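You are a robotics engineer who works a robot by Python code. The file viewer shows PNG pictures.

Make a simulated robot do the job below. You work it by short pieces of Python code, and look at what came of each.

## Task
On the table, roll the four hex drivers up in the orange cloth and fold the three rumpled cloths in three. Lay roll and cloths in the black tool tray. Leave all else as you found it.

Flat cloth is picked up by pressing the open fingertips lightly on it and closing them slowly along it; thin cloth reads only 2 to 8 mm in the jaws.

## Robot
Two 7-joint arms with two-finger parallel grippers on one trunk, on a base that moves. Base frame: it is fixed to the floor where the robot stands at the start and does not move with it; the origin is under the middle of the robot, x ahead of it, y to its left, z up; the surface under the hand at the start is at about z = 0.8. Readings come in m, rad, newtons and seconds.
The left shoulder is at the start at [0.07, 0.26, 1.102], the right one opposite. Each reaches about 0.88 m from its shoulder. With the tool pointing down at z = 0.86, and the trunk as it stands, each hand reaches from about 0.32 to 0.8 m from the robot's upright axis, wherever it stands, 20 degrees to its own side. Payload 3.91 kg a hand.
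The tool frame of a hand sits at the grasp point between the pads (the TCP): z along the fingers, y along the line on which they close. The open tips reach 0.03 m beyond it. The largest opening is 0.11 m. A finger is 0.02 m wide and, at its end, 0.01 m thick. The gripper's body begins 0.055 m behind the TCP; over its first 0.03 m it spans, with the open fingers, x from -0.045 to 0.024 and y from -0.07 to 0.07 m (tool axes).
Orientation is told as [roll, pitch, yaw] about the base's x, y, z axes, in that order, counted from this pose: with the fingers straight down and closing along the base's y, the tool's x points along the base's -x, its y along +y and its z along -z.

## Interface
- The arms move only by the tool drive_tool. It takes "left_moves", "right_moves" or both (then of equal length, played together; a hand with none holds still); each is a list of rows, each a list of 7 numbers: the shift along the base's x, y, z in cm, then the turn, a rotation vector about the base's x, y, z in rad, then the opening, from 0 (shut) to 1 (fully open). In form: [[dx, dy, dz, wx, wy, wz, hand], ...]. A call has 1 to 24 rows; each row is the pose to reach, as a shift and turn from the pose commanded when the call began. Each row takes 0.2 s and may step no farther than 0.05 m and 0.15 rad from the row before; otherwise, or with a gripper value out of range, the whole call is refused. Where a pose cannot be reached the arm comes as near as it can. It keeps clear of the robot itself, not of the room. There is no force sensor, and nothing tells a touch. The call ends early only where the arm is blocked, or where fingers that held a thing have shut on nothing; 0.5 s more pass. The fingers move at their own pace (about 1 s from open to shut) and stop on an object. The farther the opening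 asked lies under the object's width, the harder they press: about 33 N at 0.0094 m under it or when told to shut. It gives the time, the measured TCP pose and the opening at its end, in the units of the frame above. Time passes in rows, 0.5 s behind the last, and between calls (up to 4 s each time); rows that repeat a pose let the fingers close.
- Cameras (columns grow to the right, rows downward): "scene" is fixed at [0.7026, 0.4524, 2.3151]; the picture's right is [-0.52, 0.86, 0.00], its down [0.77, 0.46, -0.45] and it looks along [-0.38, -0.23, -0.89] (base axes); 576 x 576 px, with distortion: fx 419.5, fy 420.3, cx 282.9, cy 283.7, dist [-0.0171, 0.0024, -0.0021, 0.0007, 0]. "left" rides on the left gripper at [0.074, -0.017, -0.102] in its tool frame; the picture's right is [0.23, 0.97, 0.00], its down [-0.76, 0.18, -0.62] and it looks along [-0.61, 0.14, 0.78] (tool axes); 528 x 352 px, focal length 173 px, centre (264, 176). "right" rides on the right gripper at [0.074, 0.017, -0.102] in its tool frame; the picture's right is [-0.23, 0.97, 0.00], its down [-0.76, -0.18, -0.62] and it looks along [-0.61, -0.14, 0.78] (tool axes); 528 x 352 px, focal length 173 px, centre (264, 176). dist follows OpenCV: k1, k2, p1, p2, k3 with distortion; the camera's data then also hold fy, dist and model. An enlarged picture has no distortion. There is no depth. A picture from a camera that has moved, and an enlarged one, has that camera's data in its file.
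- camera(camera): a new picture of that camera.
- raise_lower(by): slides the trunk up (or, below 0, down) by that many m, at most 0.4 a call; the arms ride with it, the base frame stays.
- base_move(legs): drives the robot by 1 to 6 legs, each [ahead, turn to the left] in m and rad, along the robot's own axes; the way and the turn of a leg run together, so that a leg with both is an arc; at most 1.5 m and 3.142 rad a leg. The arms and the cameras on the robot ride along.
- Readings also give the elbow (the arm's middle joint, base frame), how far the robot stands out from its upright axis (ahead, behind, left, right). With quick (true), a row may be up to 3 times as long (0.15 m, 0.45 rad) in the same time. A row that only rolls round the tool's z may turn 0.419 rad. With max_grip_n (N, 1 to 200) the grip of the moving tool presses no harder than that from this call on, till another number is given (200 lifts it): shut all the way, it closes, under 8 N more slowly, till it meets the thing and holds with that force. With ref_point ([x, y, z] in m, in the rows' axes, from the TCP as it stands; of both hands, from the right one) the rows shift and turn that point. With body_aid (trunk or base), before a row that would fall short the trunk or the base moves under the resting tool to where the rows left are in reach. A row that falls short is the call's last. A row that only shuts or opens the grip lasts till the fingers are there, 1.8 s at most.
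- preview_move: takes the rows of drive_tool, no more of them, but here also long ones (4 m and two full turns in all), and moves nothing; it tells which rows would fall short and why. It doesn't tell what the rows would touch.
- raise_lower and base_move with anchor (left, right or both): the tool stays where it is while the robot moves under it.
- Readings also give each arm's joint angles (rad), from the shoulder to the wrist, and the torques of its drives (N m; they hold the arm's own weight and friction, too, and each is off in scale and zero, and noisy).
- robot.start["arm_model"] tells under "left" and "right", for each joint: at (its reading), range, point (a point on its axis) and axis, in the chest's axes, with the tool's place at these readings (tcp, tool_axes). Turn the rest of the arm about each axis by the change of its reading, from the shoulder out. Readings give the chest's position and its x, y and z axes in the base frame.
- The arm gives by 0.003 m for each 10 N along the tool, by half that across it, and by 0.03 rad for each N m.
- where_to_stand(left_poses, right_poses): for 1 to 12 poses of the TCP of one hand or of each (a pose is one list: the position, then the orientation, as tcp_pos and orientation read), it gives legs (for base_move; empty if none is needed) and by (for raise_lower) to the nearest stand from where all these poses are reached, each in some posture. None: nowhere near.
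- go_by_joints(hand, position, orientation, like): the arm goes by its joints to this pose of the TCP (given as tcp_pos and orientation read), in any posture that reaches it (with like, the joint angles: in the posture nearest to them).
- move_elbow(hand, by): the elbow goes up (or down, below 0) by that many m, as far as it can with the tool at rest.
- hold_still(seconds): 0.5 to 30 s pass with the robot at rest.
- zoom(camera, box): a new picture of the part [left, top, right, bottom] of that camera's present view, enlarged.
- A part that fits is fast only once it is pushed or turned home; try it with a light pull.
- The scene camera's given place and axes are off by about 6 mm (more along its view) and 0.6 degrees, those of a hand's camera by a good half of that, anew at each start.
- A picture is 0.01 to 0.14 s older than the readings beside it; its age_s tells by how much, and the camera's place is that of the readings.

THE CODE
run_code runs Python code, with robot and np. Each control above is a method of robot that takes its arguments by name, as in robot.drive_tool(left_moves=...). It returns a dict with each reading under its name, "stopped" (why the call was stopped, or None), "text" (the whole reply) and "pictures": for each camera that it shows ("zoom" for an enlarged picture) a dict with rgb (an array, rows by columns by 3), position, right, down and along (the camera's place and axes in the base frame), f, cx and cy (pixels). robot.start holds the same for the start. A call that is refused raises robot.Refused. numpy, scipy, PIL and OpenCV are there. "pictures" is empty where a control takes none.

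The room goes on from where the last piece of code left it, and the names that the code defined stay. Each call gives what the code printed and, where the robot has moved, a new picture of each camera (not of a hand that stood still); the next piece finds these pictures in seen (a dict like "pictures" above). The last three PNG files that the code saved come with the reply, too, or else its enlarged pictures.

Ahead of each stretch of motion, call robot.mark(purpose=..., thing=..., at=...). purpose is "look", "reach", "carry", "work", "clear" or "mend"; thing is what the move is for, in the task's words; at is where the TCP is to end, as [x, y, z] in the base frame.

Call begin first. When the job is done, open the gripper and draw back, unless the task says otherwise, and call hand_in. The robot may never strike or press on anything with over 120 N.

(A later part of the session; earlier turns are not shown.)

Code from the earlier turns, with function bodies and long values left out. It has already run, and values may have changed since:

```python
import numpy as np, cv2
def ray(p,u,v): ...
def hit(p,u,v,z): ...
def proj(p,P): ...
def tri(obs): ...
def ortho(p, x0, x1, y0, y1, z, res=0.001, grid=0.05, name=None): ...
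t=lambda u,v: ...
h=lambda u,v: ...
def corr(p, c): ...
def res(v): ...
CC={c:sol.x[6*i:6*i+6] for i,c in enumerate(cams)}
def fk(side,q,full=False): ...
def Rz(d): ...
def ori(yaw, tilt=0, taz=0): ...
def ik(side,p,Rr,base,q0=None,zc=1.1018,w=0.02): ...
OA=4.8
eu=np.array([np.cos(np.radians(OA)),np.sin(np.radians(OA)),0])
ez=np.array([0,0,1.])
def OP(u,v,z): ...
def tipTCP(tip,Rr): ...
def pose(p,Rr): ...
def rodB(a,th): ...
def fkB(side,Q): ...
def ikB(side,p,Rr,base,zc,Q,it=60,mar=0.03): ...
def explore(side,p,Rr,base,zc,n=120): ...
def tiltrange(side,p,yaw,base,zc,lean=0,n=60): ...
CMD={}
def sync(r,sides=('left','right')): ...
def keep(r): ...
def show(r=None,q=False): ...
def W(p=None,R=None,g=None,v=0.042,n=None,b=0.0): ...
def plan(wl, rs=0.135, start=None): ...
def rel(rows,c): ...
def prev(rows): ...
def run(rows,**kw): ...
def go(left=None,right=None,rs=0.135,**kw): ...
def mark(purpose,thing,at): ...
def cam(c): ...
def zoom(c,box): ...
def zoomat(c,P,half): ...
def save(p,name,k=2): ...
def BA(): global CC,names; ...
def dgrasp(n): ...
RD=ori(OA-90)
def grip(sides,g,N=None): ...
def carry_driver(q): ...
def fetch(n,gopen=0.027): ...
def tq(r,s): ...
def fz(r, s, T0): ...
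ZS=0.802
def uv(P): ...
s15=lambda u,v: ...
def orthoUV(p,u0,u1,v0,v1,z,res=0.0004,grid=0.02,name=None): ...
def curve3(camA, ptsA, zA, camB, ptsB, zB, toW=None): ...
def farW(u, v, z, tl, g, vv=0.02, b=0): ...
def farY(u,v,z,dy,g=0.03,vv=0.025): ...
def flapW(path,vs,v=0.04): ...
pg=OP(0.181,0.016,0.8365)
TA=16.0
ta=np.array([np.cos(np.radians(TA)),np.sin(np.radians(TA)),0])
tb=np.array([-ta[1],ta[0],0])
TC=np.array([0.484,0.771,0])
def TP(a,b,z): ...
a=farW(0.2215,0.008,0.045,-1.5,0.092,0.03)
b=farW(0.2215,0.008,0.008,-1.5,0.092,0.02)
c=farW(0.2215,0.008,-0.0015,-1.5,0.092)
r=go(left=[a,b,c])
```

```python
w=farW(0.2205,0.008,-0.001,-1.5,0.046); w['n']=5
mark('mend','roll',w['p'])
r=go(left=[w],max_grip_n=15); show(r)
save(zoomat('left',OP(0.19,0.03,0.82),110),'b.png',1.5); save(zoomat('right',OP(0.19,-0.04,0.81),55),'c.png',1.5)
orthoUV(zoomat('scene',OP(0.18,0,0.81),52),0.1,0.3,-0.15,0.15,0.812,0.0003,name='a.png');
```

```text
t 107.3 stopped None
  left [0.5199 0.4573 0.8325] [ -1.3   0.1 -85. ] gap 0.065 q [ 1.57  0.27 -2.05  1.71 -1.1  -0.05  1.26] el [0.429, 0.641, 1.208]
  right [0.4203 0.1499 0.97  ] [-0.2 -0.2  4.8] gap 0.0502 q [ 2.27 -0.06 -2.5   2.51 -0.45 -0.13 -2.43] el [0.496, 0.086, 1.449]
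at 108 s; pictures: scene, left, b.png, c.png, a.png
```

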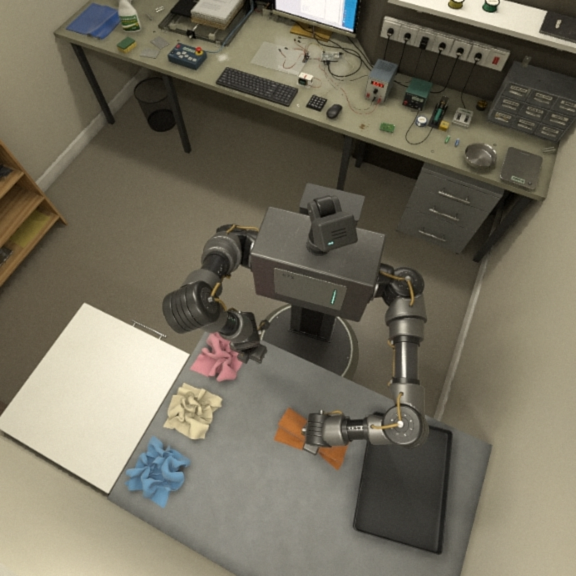

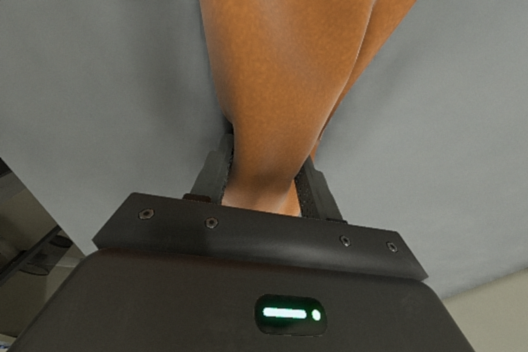

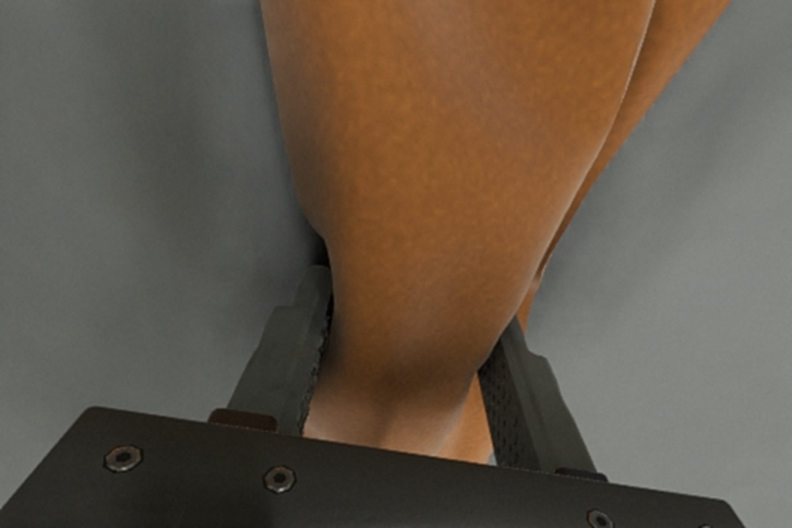

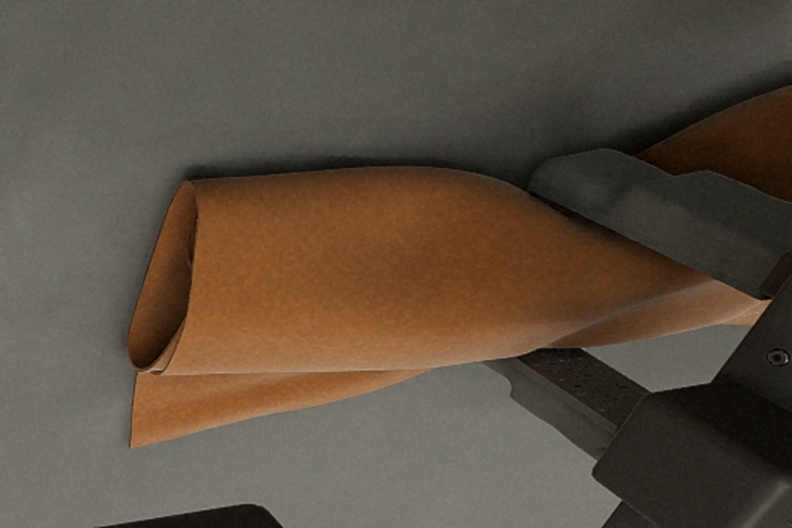

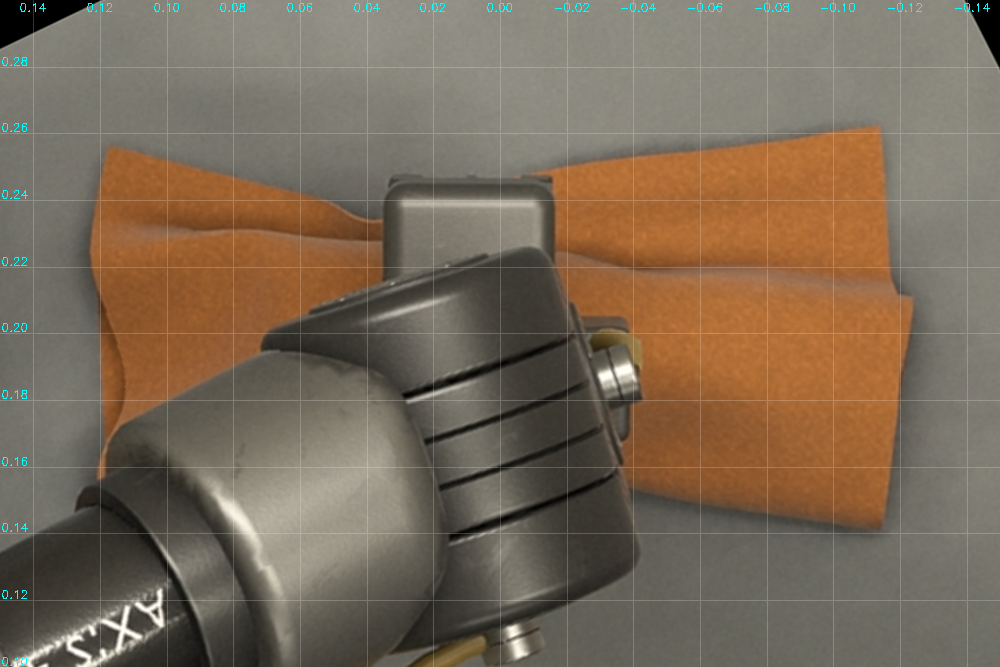

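```python
r=robot.camera(camera='left'); print(r['text'])
def gap_from_pic(p,side):
    pass
save(corr(r['pictures']['left'],CC['left']),'a.png',2)
pv=robot.preview_move(left_moves=[[0,0,0,0,0,0,0.4]]); print(pv['text'])
```

```text
taken
every row is in reach
at 108 s; pictures: scene, a.png
```

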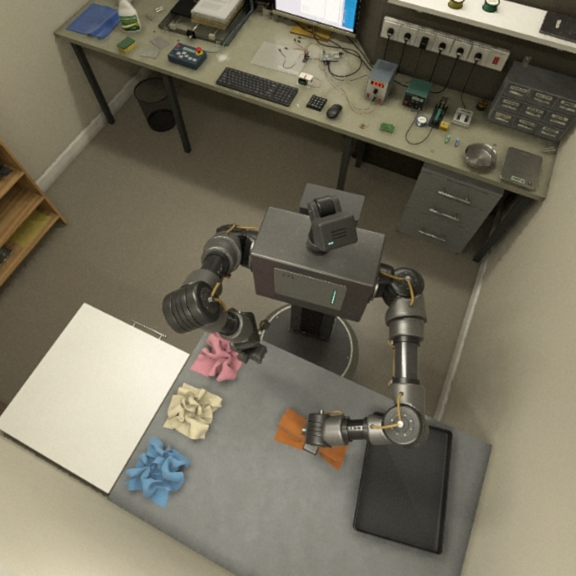

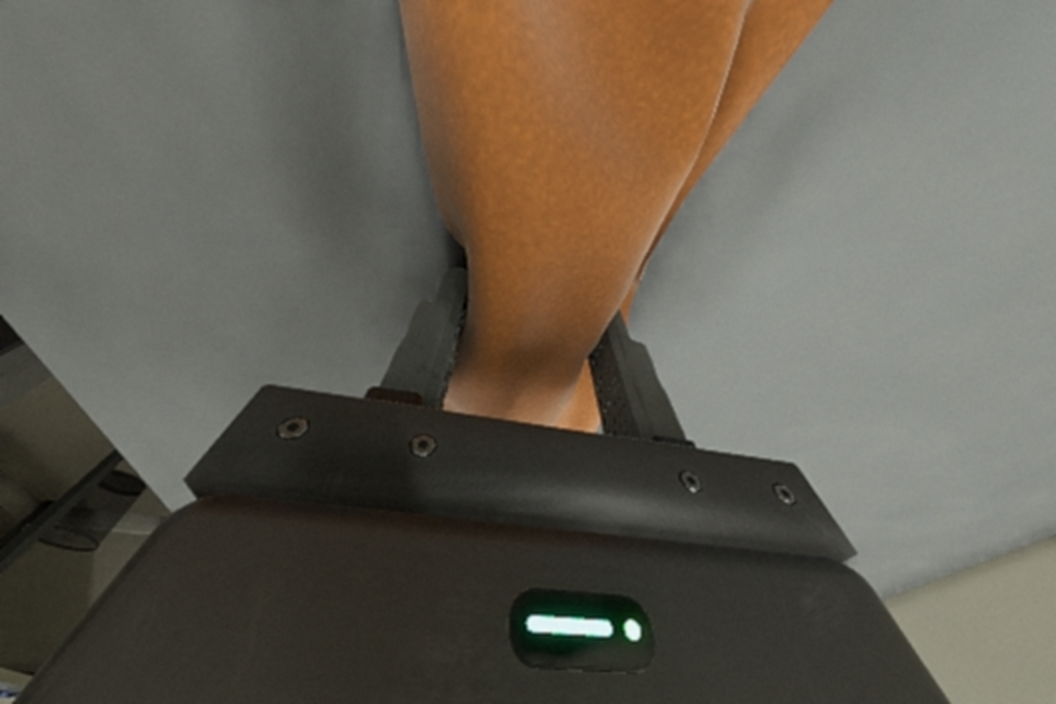

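```python
w=farW(0.2495,0.008,-0.0022,-1.5,0.084); w['n']=5
mark('mend','roll',w['p'])
r=go(left=[w],max_grip_n=200); show(r)
save(zoomat('left',OP(0.19,0.03,0.82),110),'b.png',1.5); save(zoomat('right',OP(0.19,-0.04,0.81),55),'c.png',1.5)
orthoUV(zoomat('scene',OP(0.18,0,0.81),52),0.1,0.3,-0.15,0.15,0.812,0.0003,name='a.png');
```

```text
t 109.7 stopped None
  left [0.5289 0.4582 0.8324] [ -1.1  -0.2 -85. ] gap 0.0833 q [ 1.56  0.27 -2.05  1.67 -1.1  -0.04  1.24] el [0.43, 0.639, 1.207]
  right [0.4199 0.1498 0.9702] [-0.2 -0.2  4.8] gap 0.0502 q [ 2.27 -0.06 -2.5   2.51 -0.45 -0.13 -2.43] el [0.496, 0.086, 1.449]
at 110 s; pictures: scene, left, b.png, c.png, a.png
```

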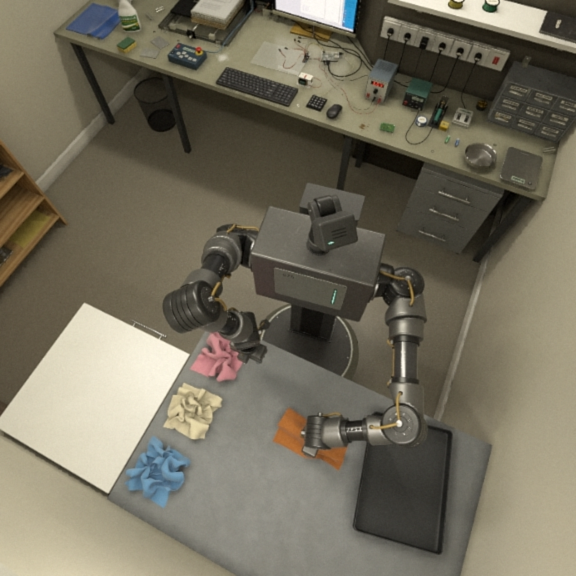

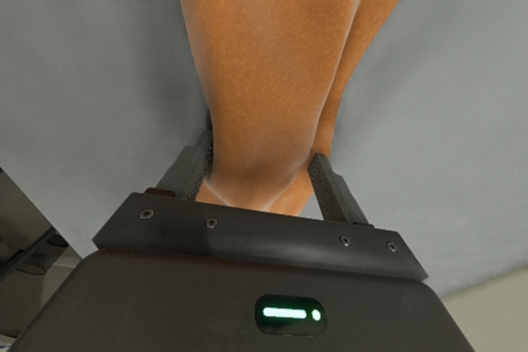

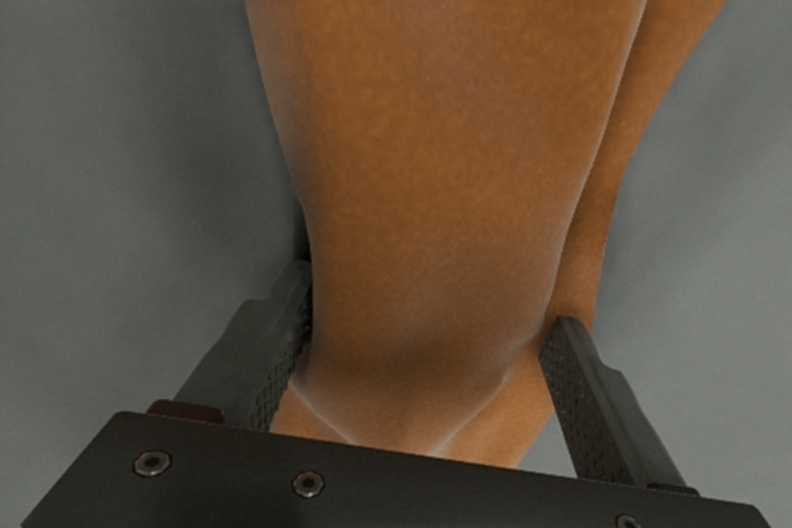

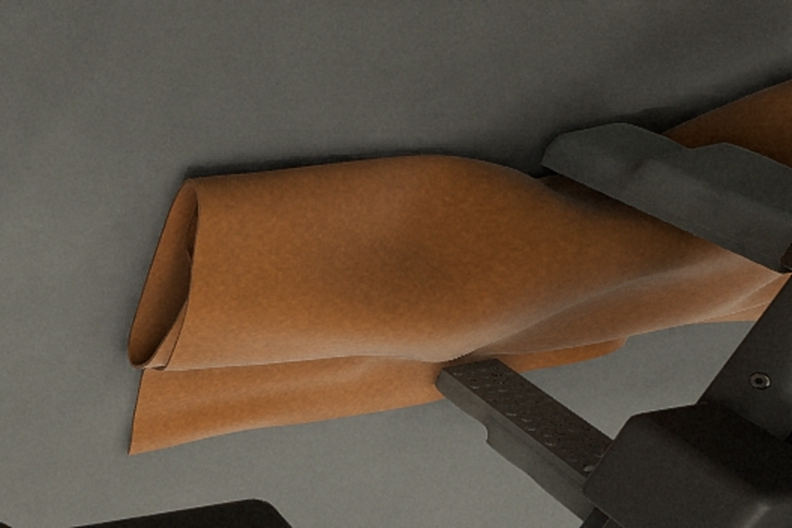

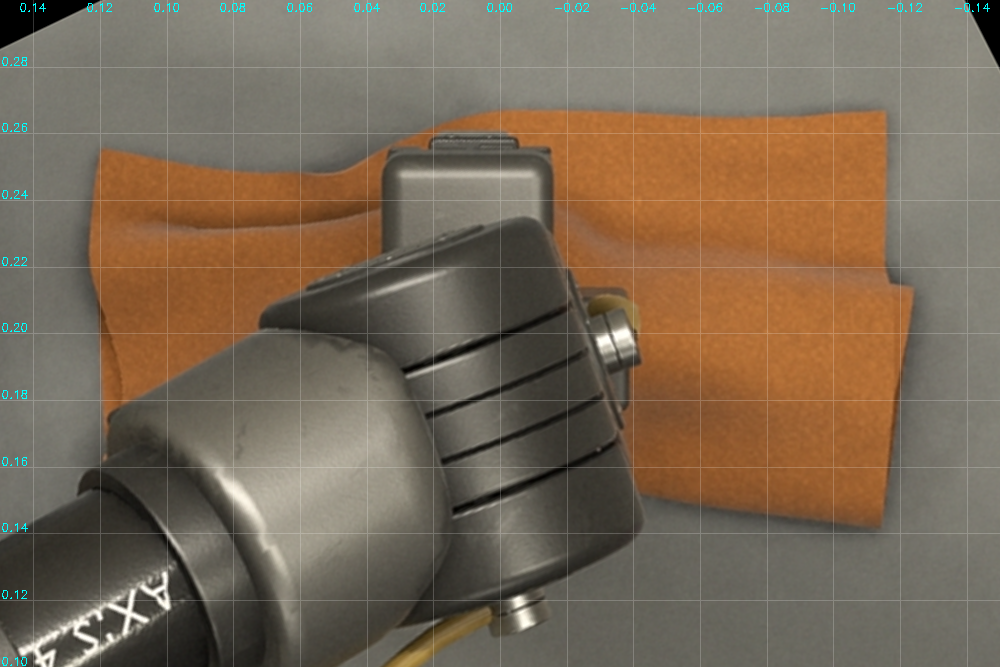

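```python
p=CMD['left'][0]
gr=OP(0.247,-0.083,0.8297)
rows=plan({'left':[W(p+[0,0,0.012],g=0.088),W(p+[0,0,0.062],RD,v=0.026,b=0.008),W(OP(0.228,0.088,0.885),g=0.03,v=0.03)],
           'right':[W([0.44,0.175,0.965],ori(-2)),W([0.48,0.23,0.95],ori(-25),0.04),W(gr+[0,0,0.04],RD,0.026)]})
prev(rows)
mark('mend','orange cloth',rows['left'][-1][0])
r=run(rows); show(r)
save(zoomat('left',OP(0.2,0.09,0.82),60),'b.png',1.5)
orthoUV(cam('left'),0.12,0.3,-0.05,0.15,0.81,0.0003,name='c.png')
orthoUV(cam('right'),0.12,0.3,-0.15,0.05,0.805,0.0003,name='a.png');
```

```text
rows 12 | every row is in reach
t 113.2 stopped None
  left [0.5432 0.5401 0.8853] [ -0.2  -0.1 -85.2] gap 0.0305 q [ 1.68  0.44 -2.04  1.7  -1.14  0.05  1.08] el [0.396, 0.696, 1.248]
  right [0.5781 0.3714 0.8691] [ -0.5  -0.1 -85.5] gap 0.0262 q [ 1.68 -0.21 -2.15  1.28 -1.02  0.27 -1.44] el [0.54, 0.162, 1.244]
at 113 s; pictures: scene, right, left, b.png, c.png, a.png
```

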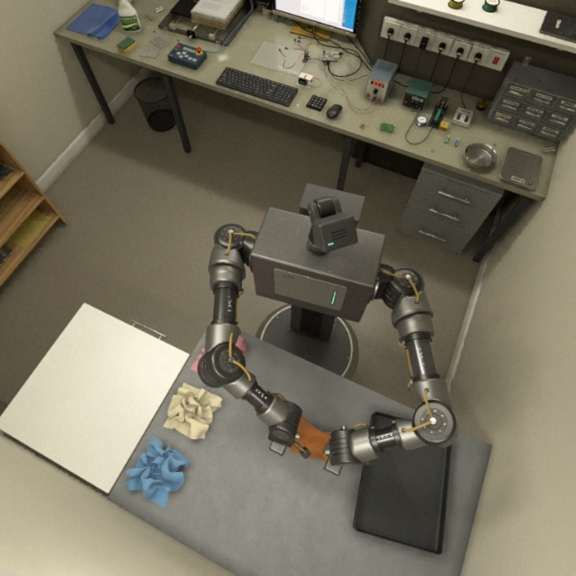

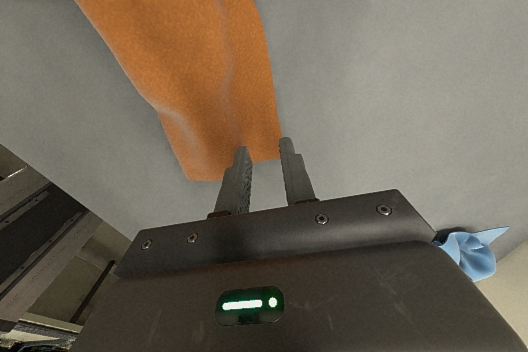

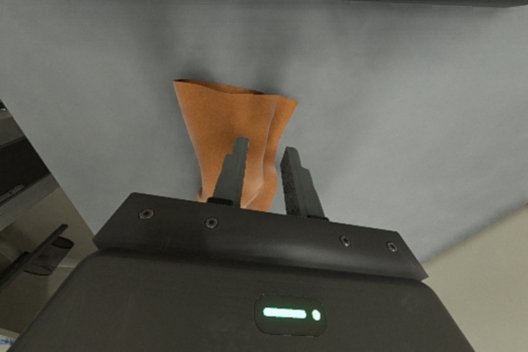

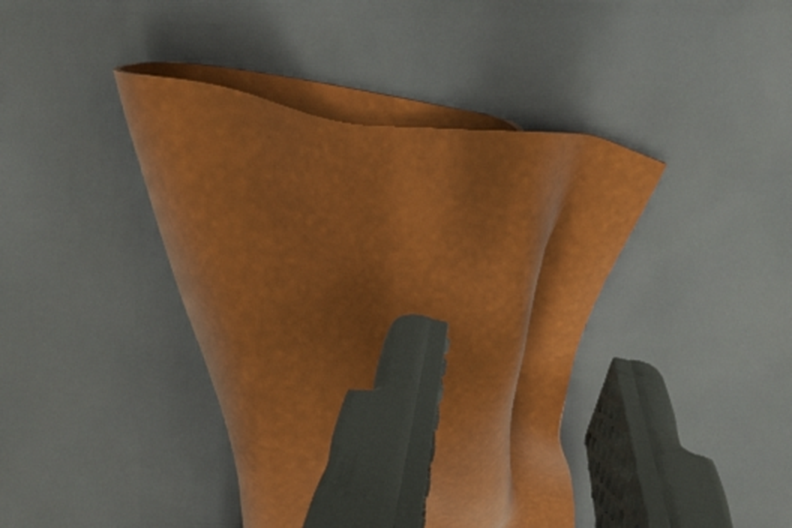

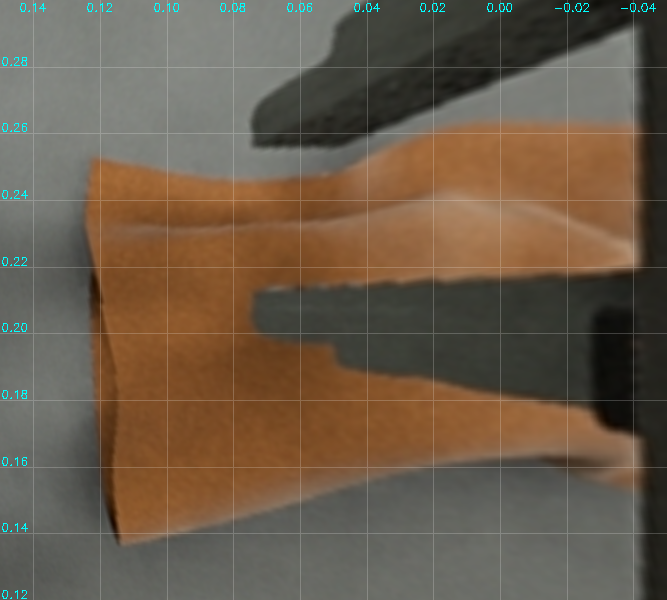

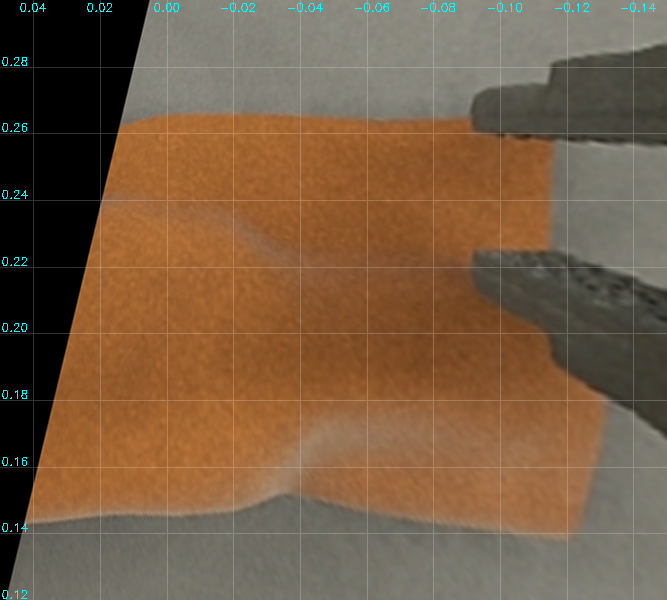

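```python
rows=plan({'left':[farW(0.2425,0.092,0.012,-10,0.026,0.03),farW(0.2425,0.092,0.002,-10,0.026),farW(0.2425,0.092,-0.002,-10,0.026),farW(0.26,0.092,-0.002,-8,0.026,0.009),farW(0.261,0.092,-0.0025,0,0.026)],
           'right':[W(gr+[0,0,0.025]),W(gr+[0,0,0.015]),W(gr+[0,0,0.008]),W(gr+[0,0,0.002]),W(gr)]})
mark('mend','orange cloth',rows['left'][-1][0])
r=run(rows); show(r)
save(zoomat('left',OP(0.23,0.092,0.81),60),'a.png',1.5); save(zoomat('right',gr-[0,0,0.03],55),'b.png',1.5)
```

```text
t 115.2 stopped None
  left [0.5618 0.5454 0.8321] [ -0.4   0.1 -85.4] gap 0.0258 q [ 1.58  0.38 -2.09  1.51 -1.06  0.04  0.98] el [0.408, 0.678, 1.213]
  right [0.5772 0.3719 0.8315] [ -0.1   0.  -85.5] gap 0.0263 q [ 1.57 -0.22 -2.13  1.19 -1.04  0.2  -1.51] el [0.539, 0.165, 1.207]
at 115 s; pictures: scene, right, left, a.png, b.png
```

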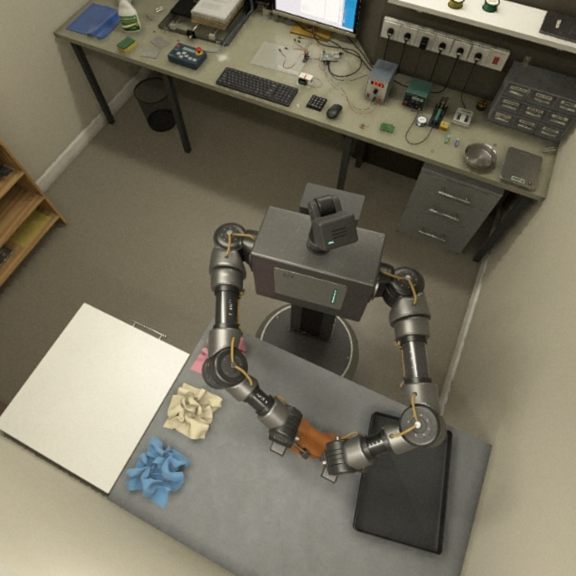

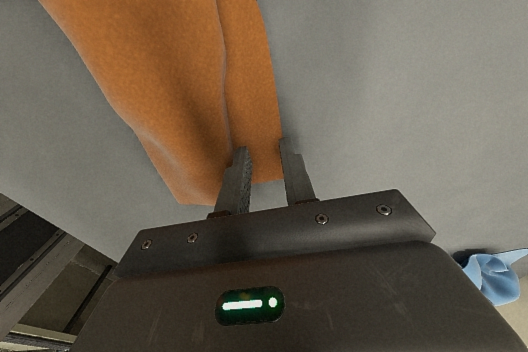

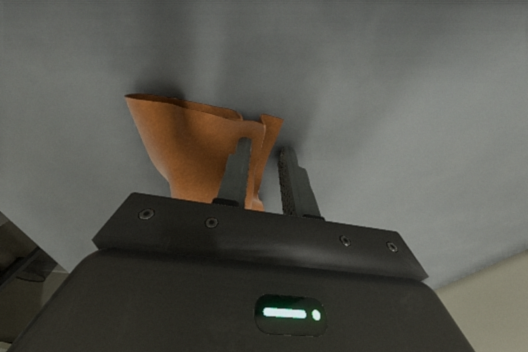

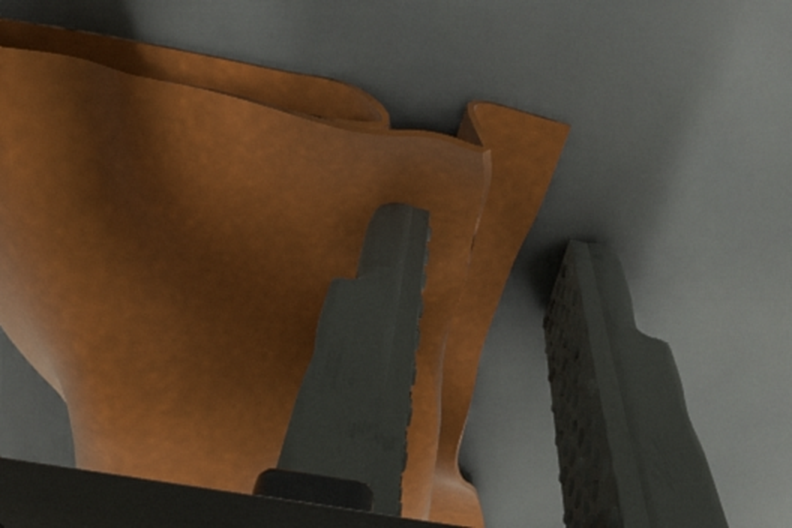

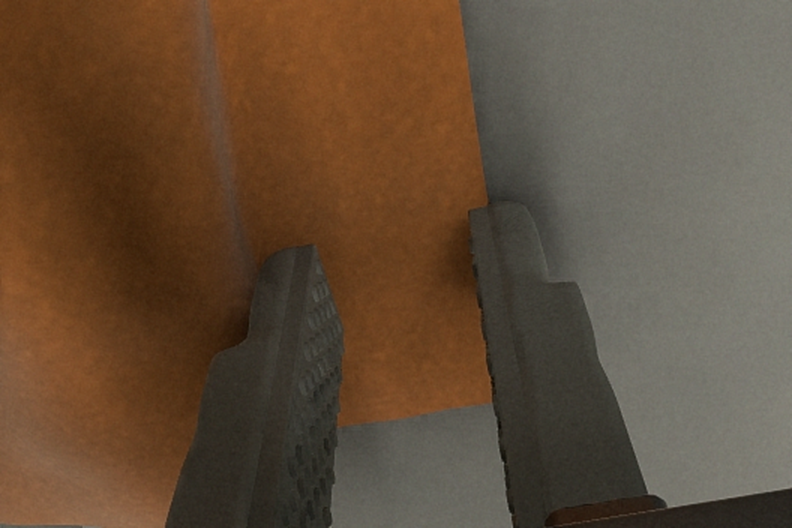

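```python
r=go(left=[W(CMD['left'][0]-0.006*eu,g=0.0,n=4)],right=[W(gr-0.008*eu,g=0.0,n=4)]); show(r)
assert min(r['left_finger_gap'],r['right_finger_gap'])>0.001
VS={'left':0.092,'right':-0.083}
rows=plan(flapW([(0.242,0.015,0),(0.243,0.045,0),(0.228,0.08,0),(0.2,0.105,0),(0.17,0.116,0)],VS,0.045))
mark('mend','orange cloth',rows['left'][-1][0])
r=run(rows); show(r)
save(zoomat('left',OP(0.18,0.08,0.83),60),'a.png',1.5); save(zoomat('right',OP(0.18,-0.05,0.83),75),'b.png',1.5)
save(zoomat('scene',OP(0.19,0,0.81),48),'c.png',1.3)
```

```text
t 116.5 stopped None
  left [0.5581 0.5448 0.8322] [ -0.1   0.1 -85.5] gap 0.0068 q [ 1.58  0.39 -2.09  1.54 -1.06  0.03  0.99] el [0.406, 0.682, 1.213]
  right [0.571  0.3713 0.8315] [  0.2   0.2 -85.7] gap 0.0022 q [ 1.57 -0.21 -2.12  1.23 -1.04  0.17 -1.48] el [0.54, 0.162, 1.207]
OFF left 0.0625 0.006
OFF right 0.0637 0.008
time_s: 117.9
left_tcp_pos: [0.5384, 0.5432, 0.9155]
left_orientation: [-0.005, 0.002, -1.484]
left_finger_gap: 0.0
left_joint angles: [1.744, 0.463, -2.035, 1.752, -1.168, 0.087, 1.115]
left_joint torques: [21.54, -1.1, 7.43, -0.95, -0.03, -0.05, -0.06]
left_elbow: [0.389, 0.702, 1.272]
right_tcp_pos: [0.5542, 0.3696, 0.9152]
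right_orientation: [-0.007, -0.002, -1.49]
right_finger_gap: 0.0022
right_joint angles: [1.726, -0.164, -2.002, 1.421, -1.141, 0.223, -1.379]
right_joint torques: [20.14, 1.65, 6.87, -0.6, 0.18, 0.02, 0.15]
right_elbow: [0.545, 0.149, 1.27]
left joints allow a turn about the tool's z of: [4.189, -1.92]
right joints allow a turn about the tool's z of: [4.538, -1.92]
trunk travel left (down, up): [-0.735, 0.205]
robot x, y, heading: [0.082, 0.209, 0.241]
stands out: [0.58, 0.28, 0.48, 0.33]
chest position: [0.0822, 0.2093, 1.2254]
chest axes: [[0.9706, 0.2408, -0.0013], [-0.2408, 0.9706, 0.0], [0.0013, 0.0003, 1.0]]
stopped in row 4 (left hand): the held thing left the tool; the commanded pose is now the measured one
Traceback (most recent call last):
  File "code53", line 7, in <module>
    r=run(rows); show(r)
  File "code10", line 62, in run
    print(r['text']); sync(r,list(rows)); raise RuntimeError('move fell short')
                                          ^^^^^^^^^^^^^^^^^^^^^^^^^^^^^^^^^^^^^
RuntimeError: move fell short
at 118 s; pictures: scene, right, left
```

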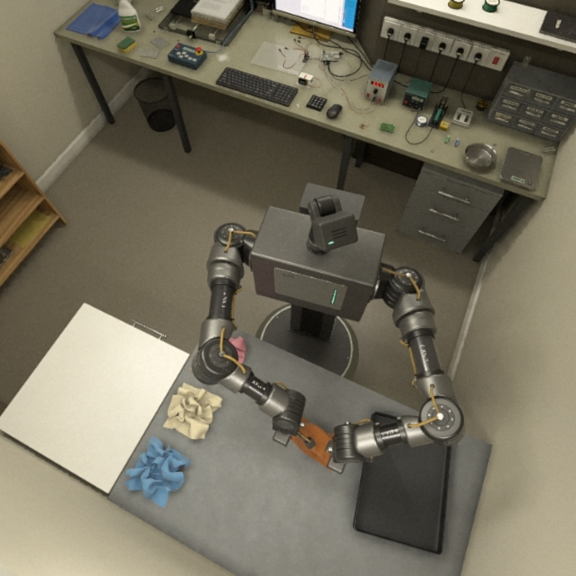

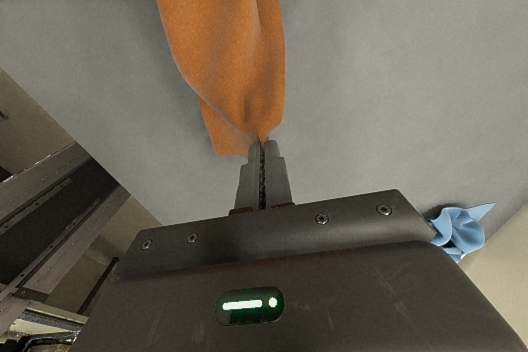

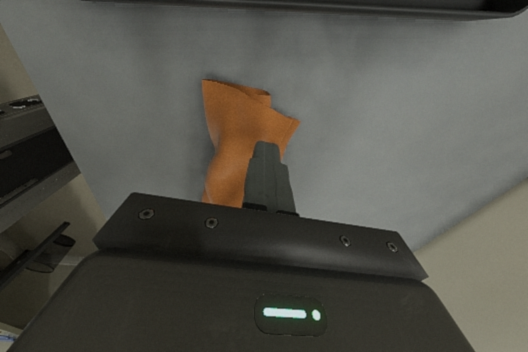

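```python
CMD['left'][2]=0.0; CMD['right'][2]=0.0
save(zoomat('left',OP(0.2,0.07,0.83),75),'a.png',1.8); save(zoomat('right',OP(0.2,-0.03,0.83),90),'b.png',1.5)
orthoUV(zoomat('scene',OP(0.18,0,0.81),52),0.1,0.3,-0.15,0.15,0.82,0.0003,name='c.png');
```

```text
at 118 s; pictures: a.png, b.png, c.png
```

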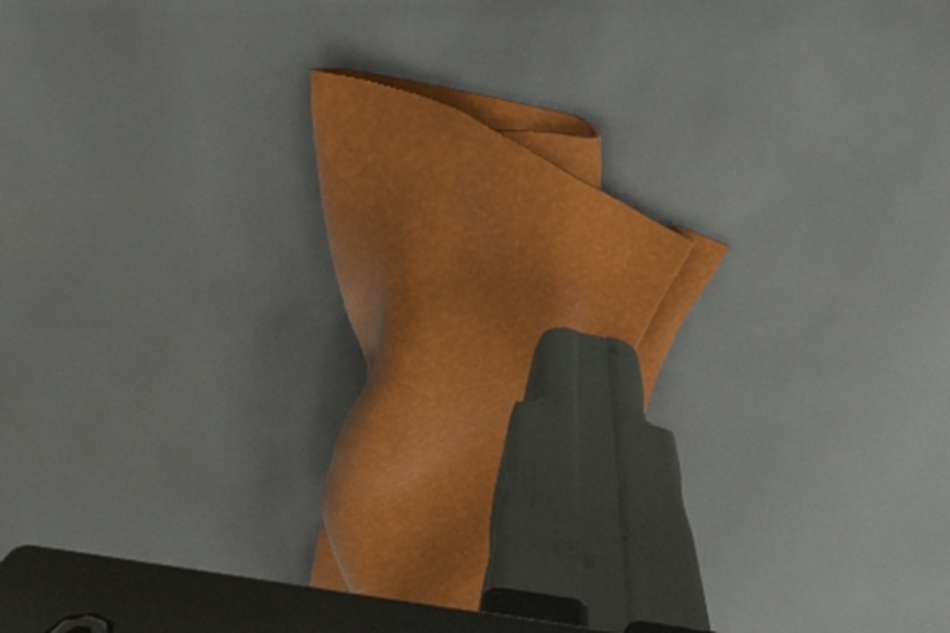

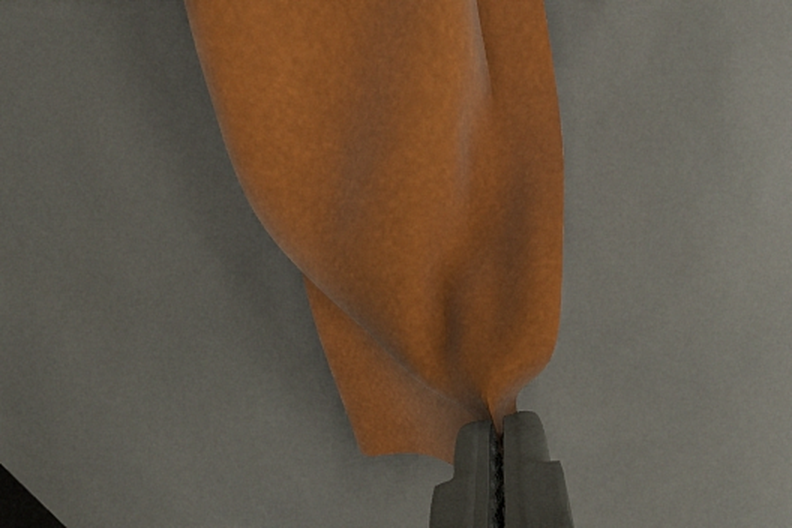

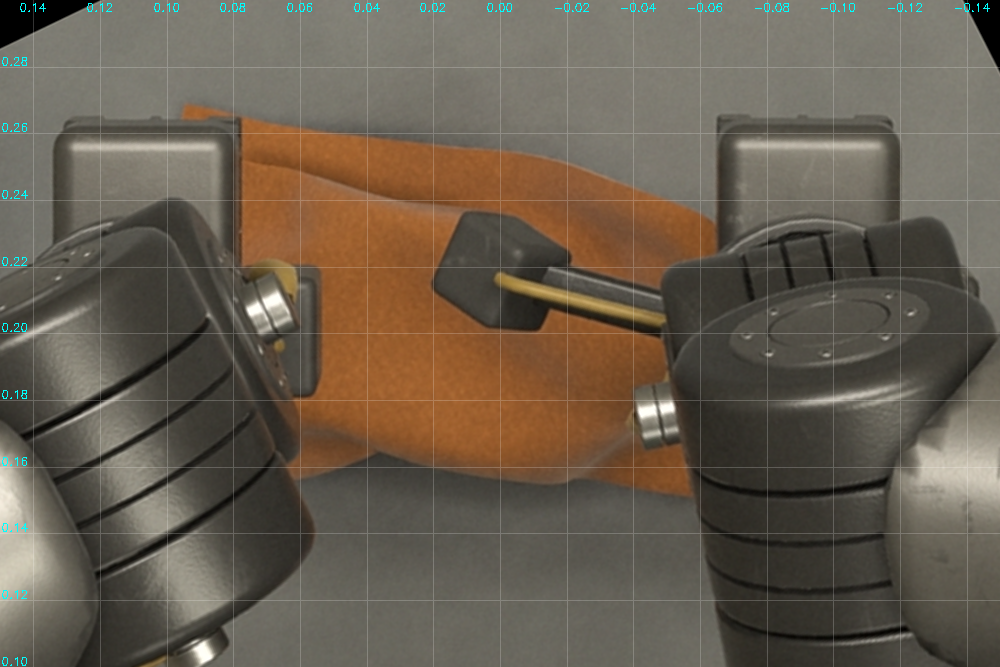

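```python
rows=plan(flapW([(0.25,0.062,0),(0.266,0.035,0),(0.272,0.012,0)],{'right':-0.078},0.045))
mark('mend','orange cloth',rows['right'][-1][0])
r=run(rows); show(r)
lc=cam('left'); orthoUV(zoomat('left',OP(0.23,0.07,0.81),80),0.12,0.32,-0.02,0.15,0.804,0.00025,name='a.png')
orthoUV(cam('right'),0.12,0.32,-0.15,0.05,0.81,0.0003,name='b.png')
orthoUV(zoomat('scene',OP(0.2,0,0.81),52),0.1,0.32,-0.15,0.15,0.805,0.0003,name='c.png');
```

```text
t 119.3 stopped None
  left [0.5377 0.5431 0.916 ] [ -0.2   0.1 -85. ] gap 0.0 q [ 1.74  0.46 -2.04  1.75 -1.17  0.09  1.12] el [0.39, 0.702, 1.272]
  right [0.6002 0.3782 0.844 ] [  0.1   0.1 -85.3] gap 0.0022 q [ 1.58 -0.24 -2.14  1.1  -1.05  0.26 -1.58] el [0.535, 0.171, 1.213]
at 119 s; pictures: scene, right, a.png, b.png, c.png
```

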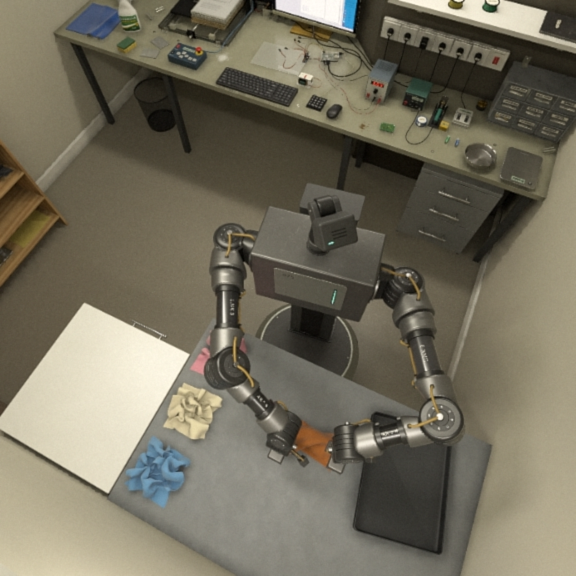

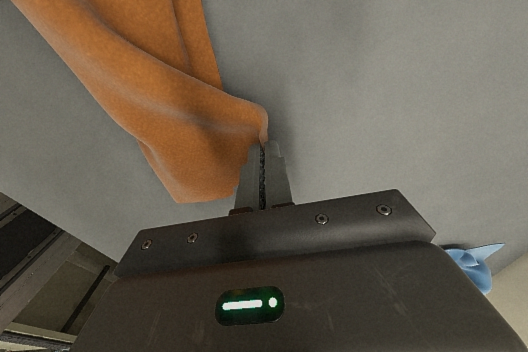

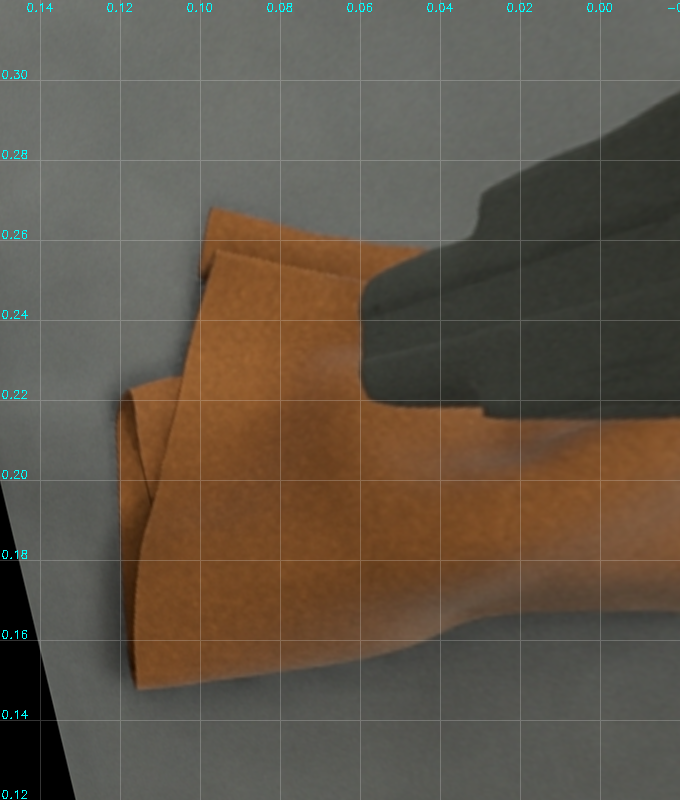

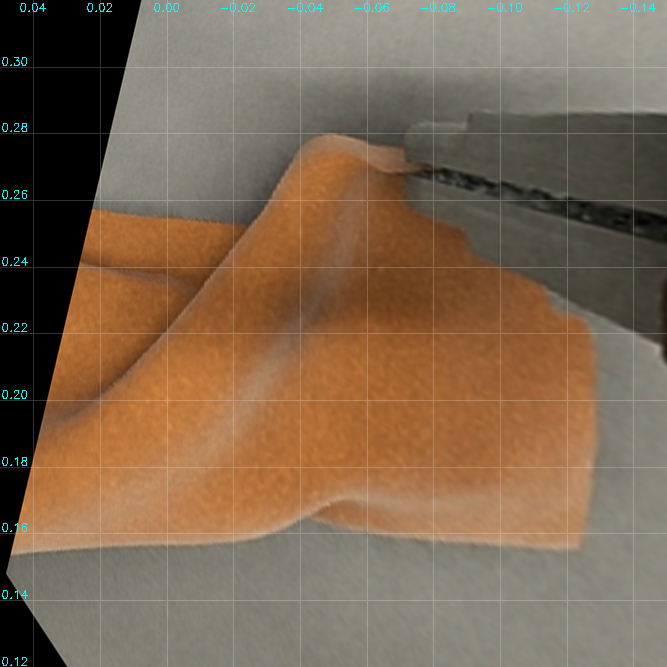

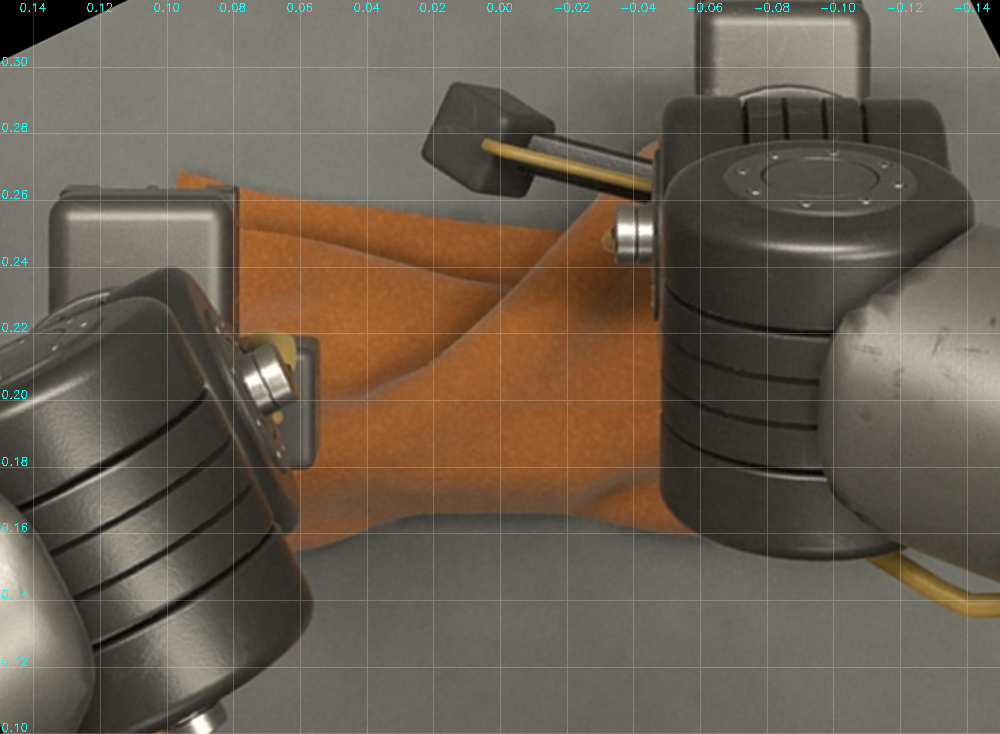

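```python
def nearW(u,v,z,tl,g,vv=0.02):
    Rr=ori(OA-90,tl,OA); c=np.cos(np.radians(tl))*eu+np.sin(np.radians(tl))*ez
    return W(tipTCP(OP(u,v,ZS+z)+c*g/2,Rr),Rr,g,v=vv)
rows=plan({'left':[nearW(0.2655,0.083,0.014,4,0.028,0.03),nearW(0.2655,0.083,0.002,4,0.028),nearW(0.2655,0.083,-0.002,4,0.028),nearW(0.296,0.108,-0.002,4,0.028,0.011)]})
mark('mend','orange cloth',rows['left'][-1][0])
r=run(rows); show(r)
orthoUV(cam('left'),0.12,0.34,-0.02,0.15,0.804,0.00028,name='a.png')
orthoUV(cam('right'),0.12,0.34,-0.15,0.05,0.81,0.0003,name='b.png')
orthoUV(zoomat('scene',OP(0.2,0,0.81),52),0.1,0.34,-0.15,0.15,0.805,0.0003,name='c.png');
```

```text
t 121.5 stopped None
  left [0.6199 0.5665 0.8317] [  4.1  -0.2 -84.9] gap 0.0286 q [ 1.56  0.34 -2.09  1.29 -1.01  0.08  0.83] el [0.416, 0.664, 1.206]
  right [0.6001 0.3779 0.8446] [  0.1   0.1 -85.4] gap 0.0022 q [ 1.58 -0.23 -2.14  1.1  -1.05  0.26 -1.57] el [0.536, 0.17, 1.213]
at 122 s; pictures: scene, left, a.png, b.png, c.png
```

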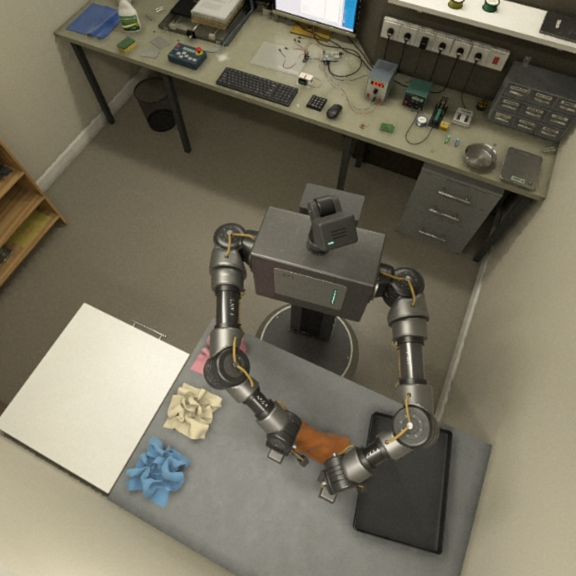

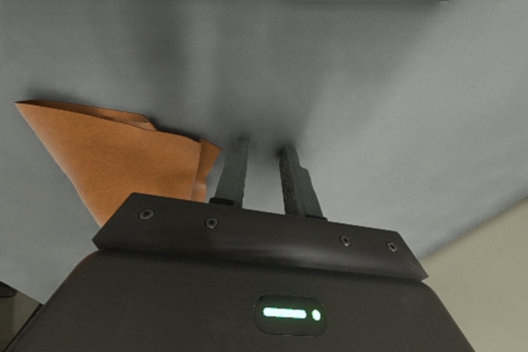

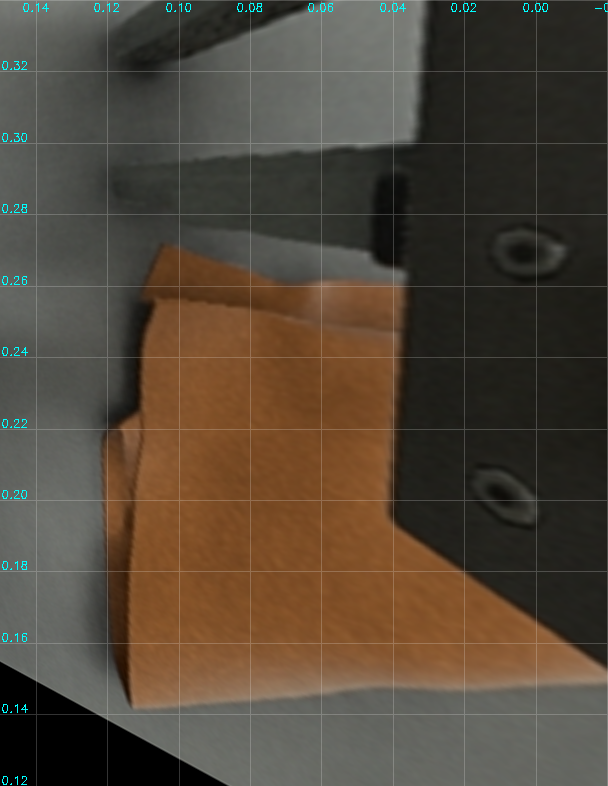

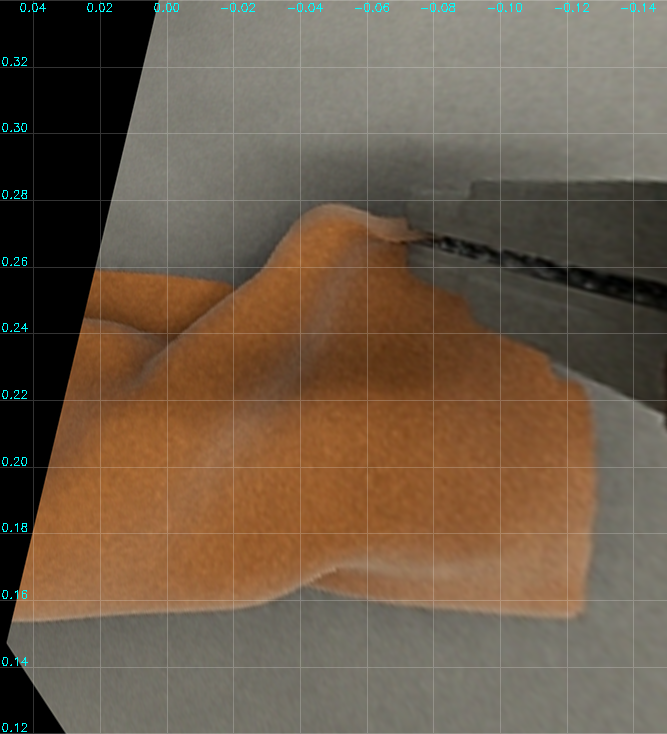

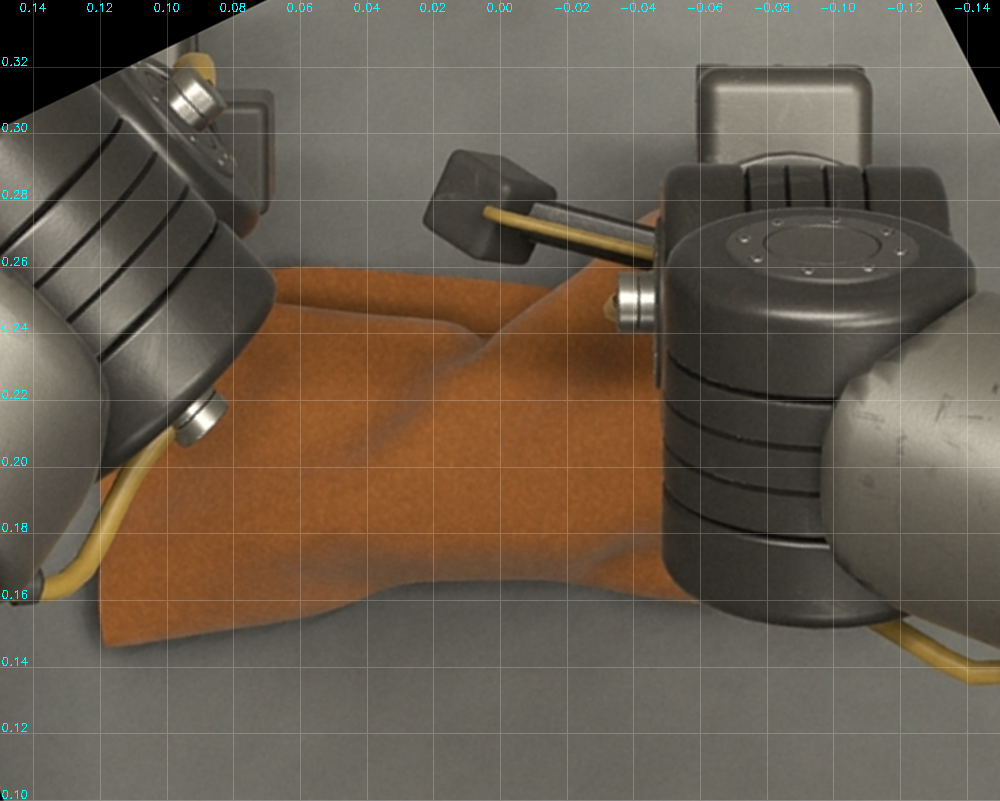

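```python
a=nearW(0.29,0.105,0.012,2,0.032); b=nearW(0.25,0.09,0.03,0,0.038,0.03); c=nearW(0.2335,0.086,0.022,0,0.038); d=nearW(0.2335,0.086,0.004,0,0.038); e=nearW(0.2335,0.086,-0.003,0,0.038)
mark('mend','orange cloth',e['p'])
r=go(left=[a,b,c,d,e]); show(r)
save(zoomat('left',OP(0.25,0.086,0.81),50),'a.png',1.5)
r=go(left=[W(g=0.0,n=5)]); show(r)
save(zoomat('left',OP(0.25,0.086,0.81),50),'b.png',1.5)
```

```text
t 123.1 stopped None
  left [0.5665 0.5396 0.8324] [  0.3   0.  -84.9] gap 0.0374 q [ 1.56  0.38 -2.06  1.5  -1.07  0.02  0.97] el [0.409, 0.676, 1.209]
  right [0.5996 0.3775 0.8451] [  0.2   0.1 -85.4] gap 0.0022 q [ 1.58 -0.24 -2.15  1.1  -1.04  0.26 -1.58] el [0.535, 0.171, 1.214]
t 130.1 stopped None
  left [0.5666 0.5394 0.8322] [  0.1  -0.1 -85.1] gap 0.0084 q [ 1.58  0.37 -2.09  1.51 -1.06  0.04  0.98] el [0.411, 0.674, 1.212]
  right [0.5996 0.3777 0.845 ] [  0.2   0.1 -85.4] gap 0.0022 q [ 1.58 -0.23 -2.14  1.1  -1.05  0.26 -1.57] el [0.536, 0.17, 1.213]
at 130 s; pictures: scene, left, a.png, b.png
```

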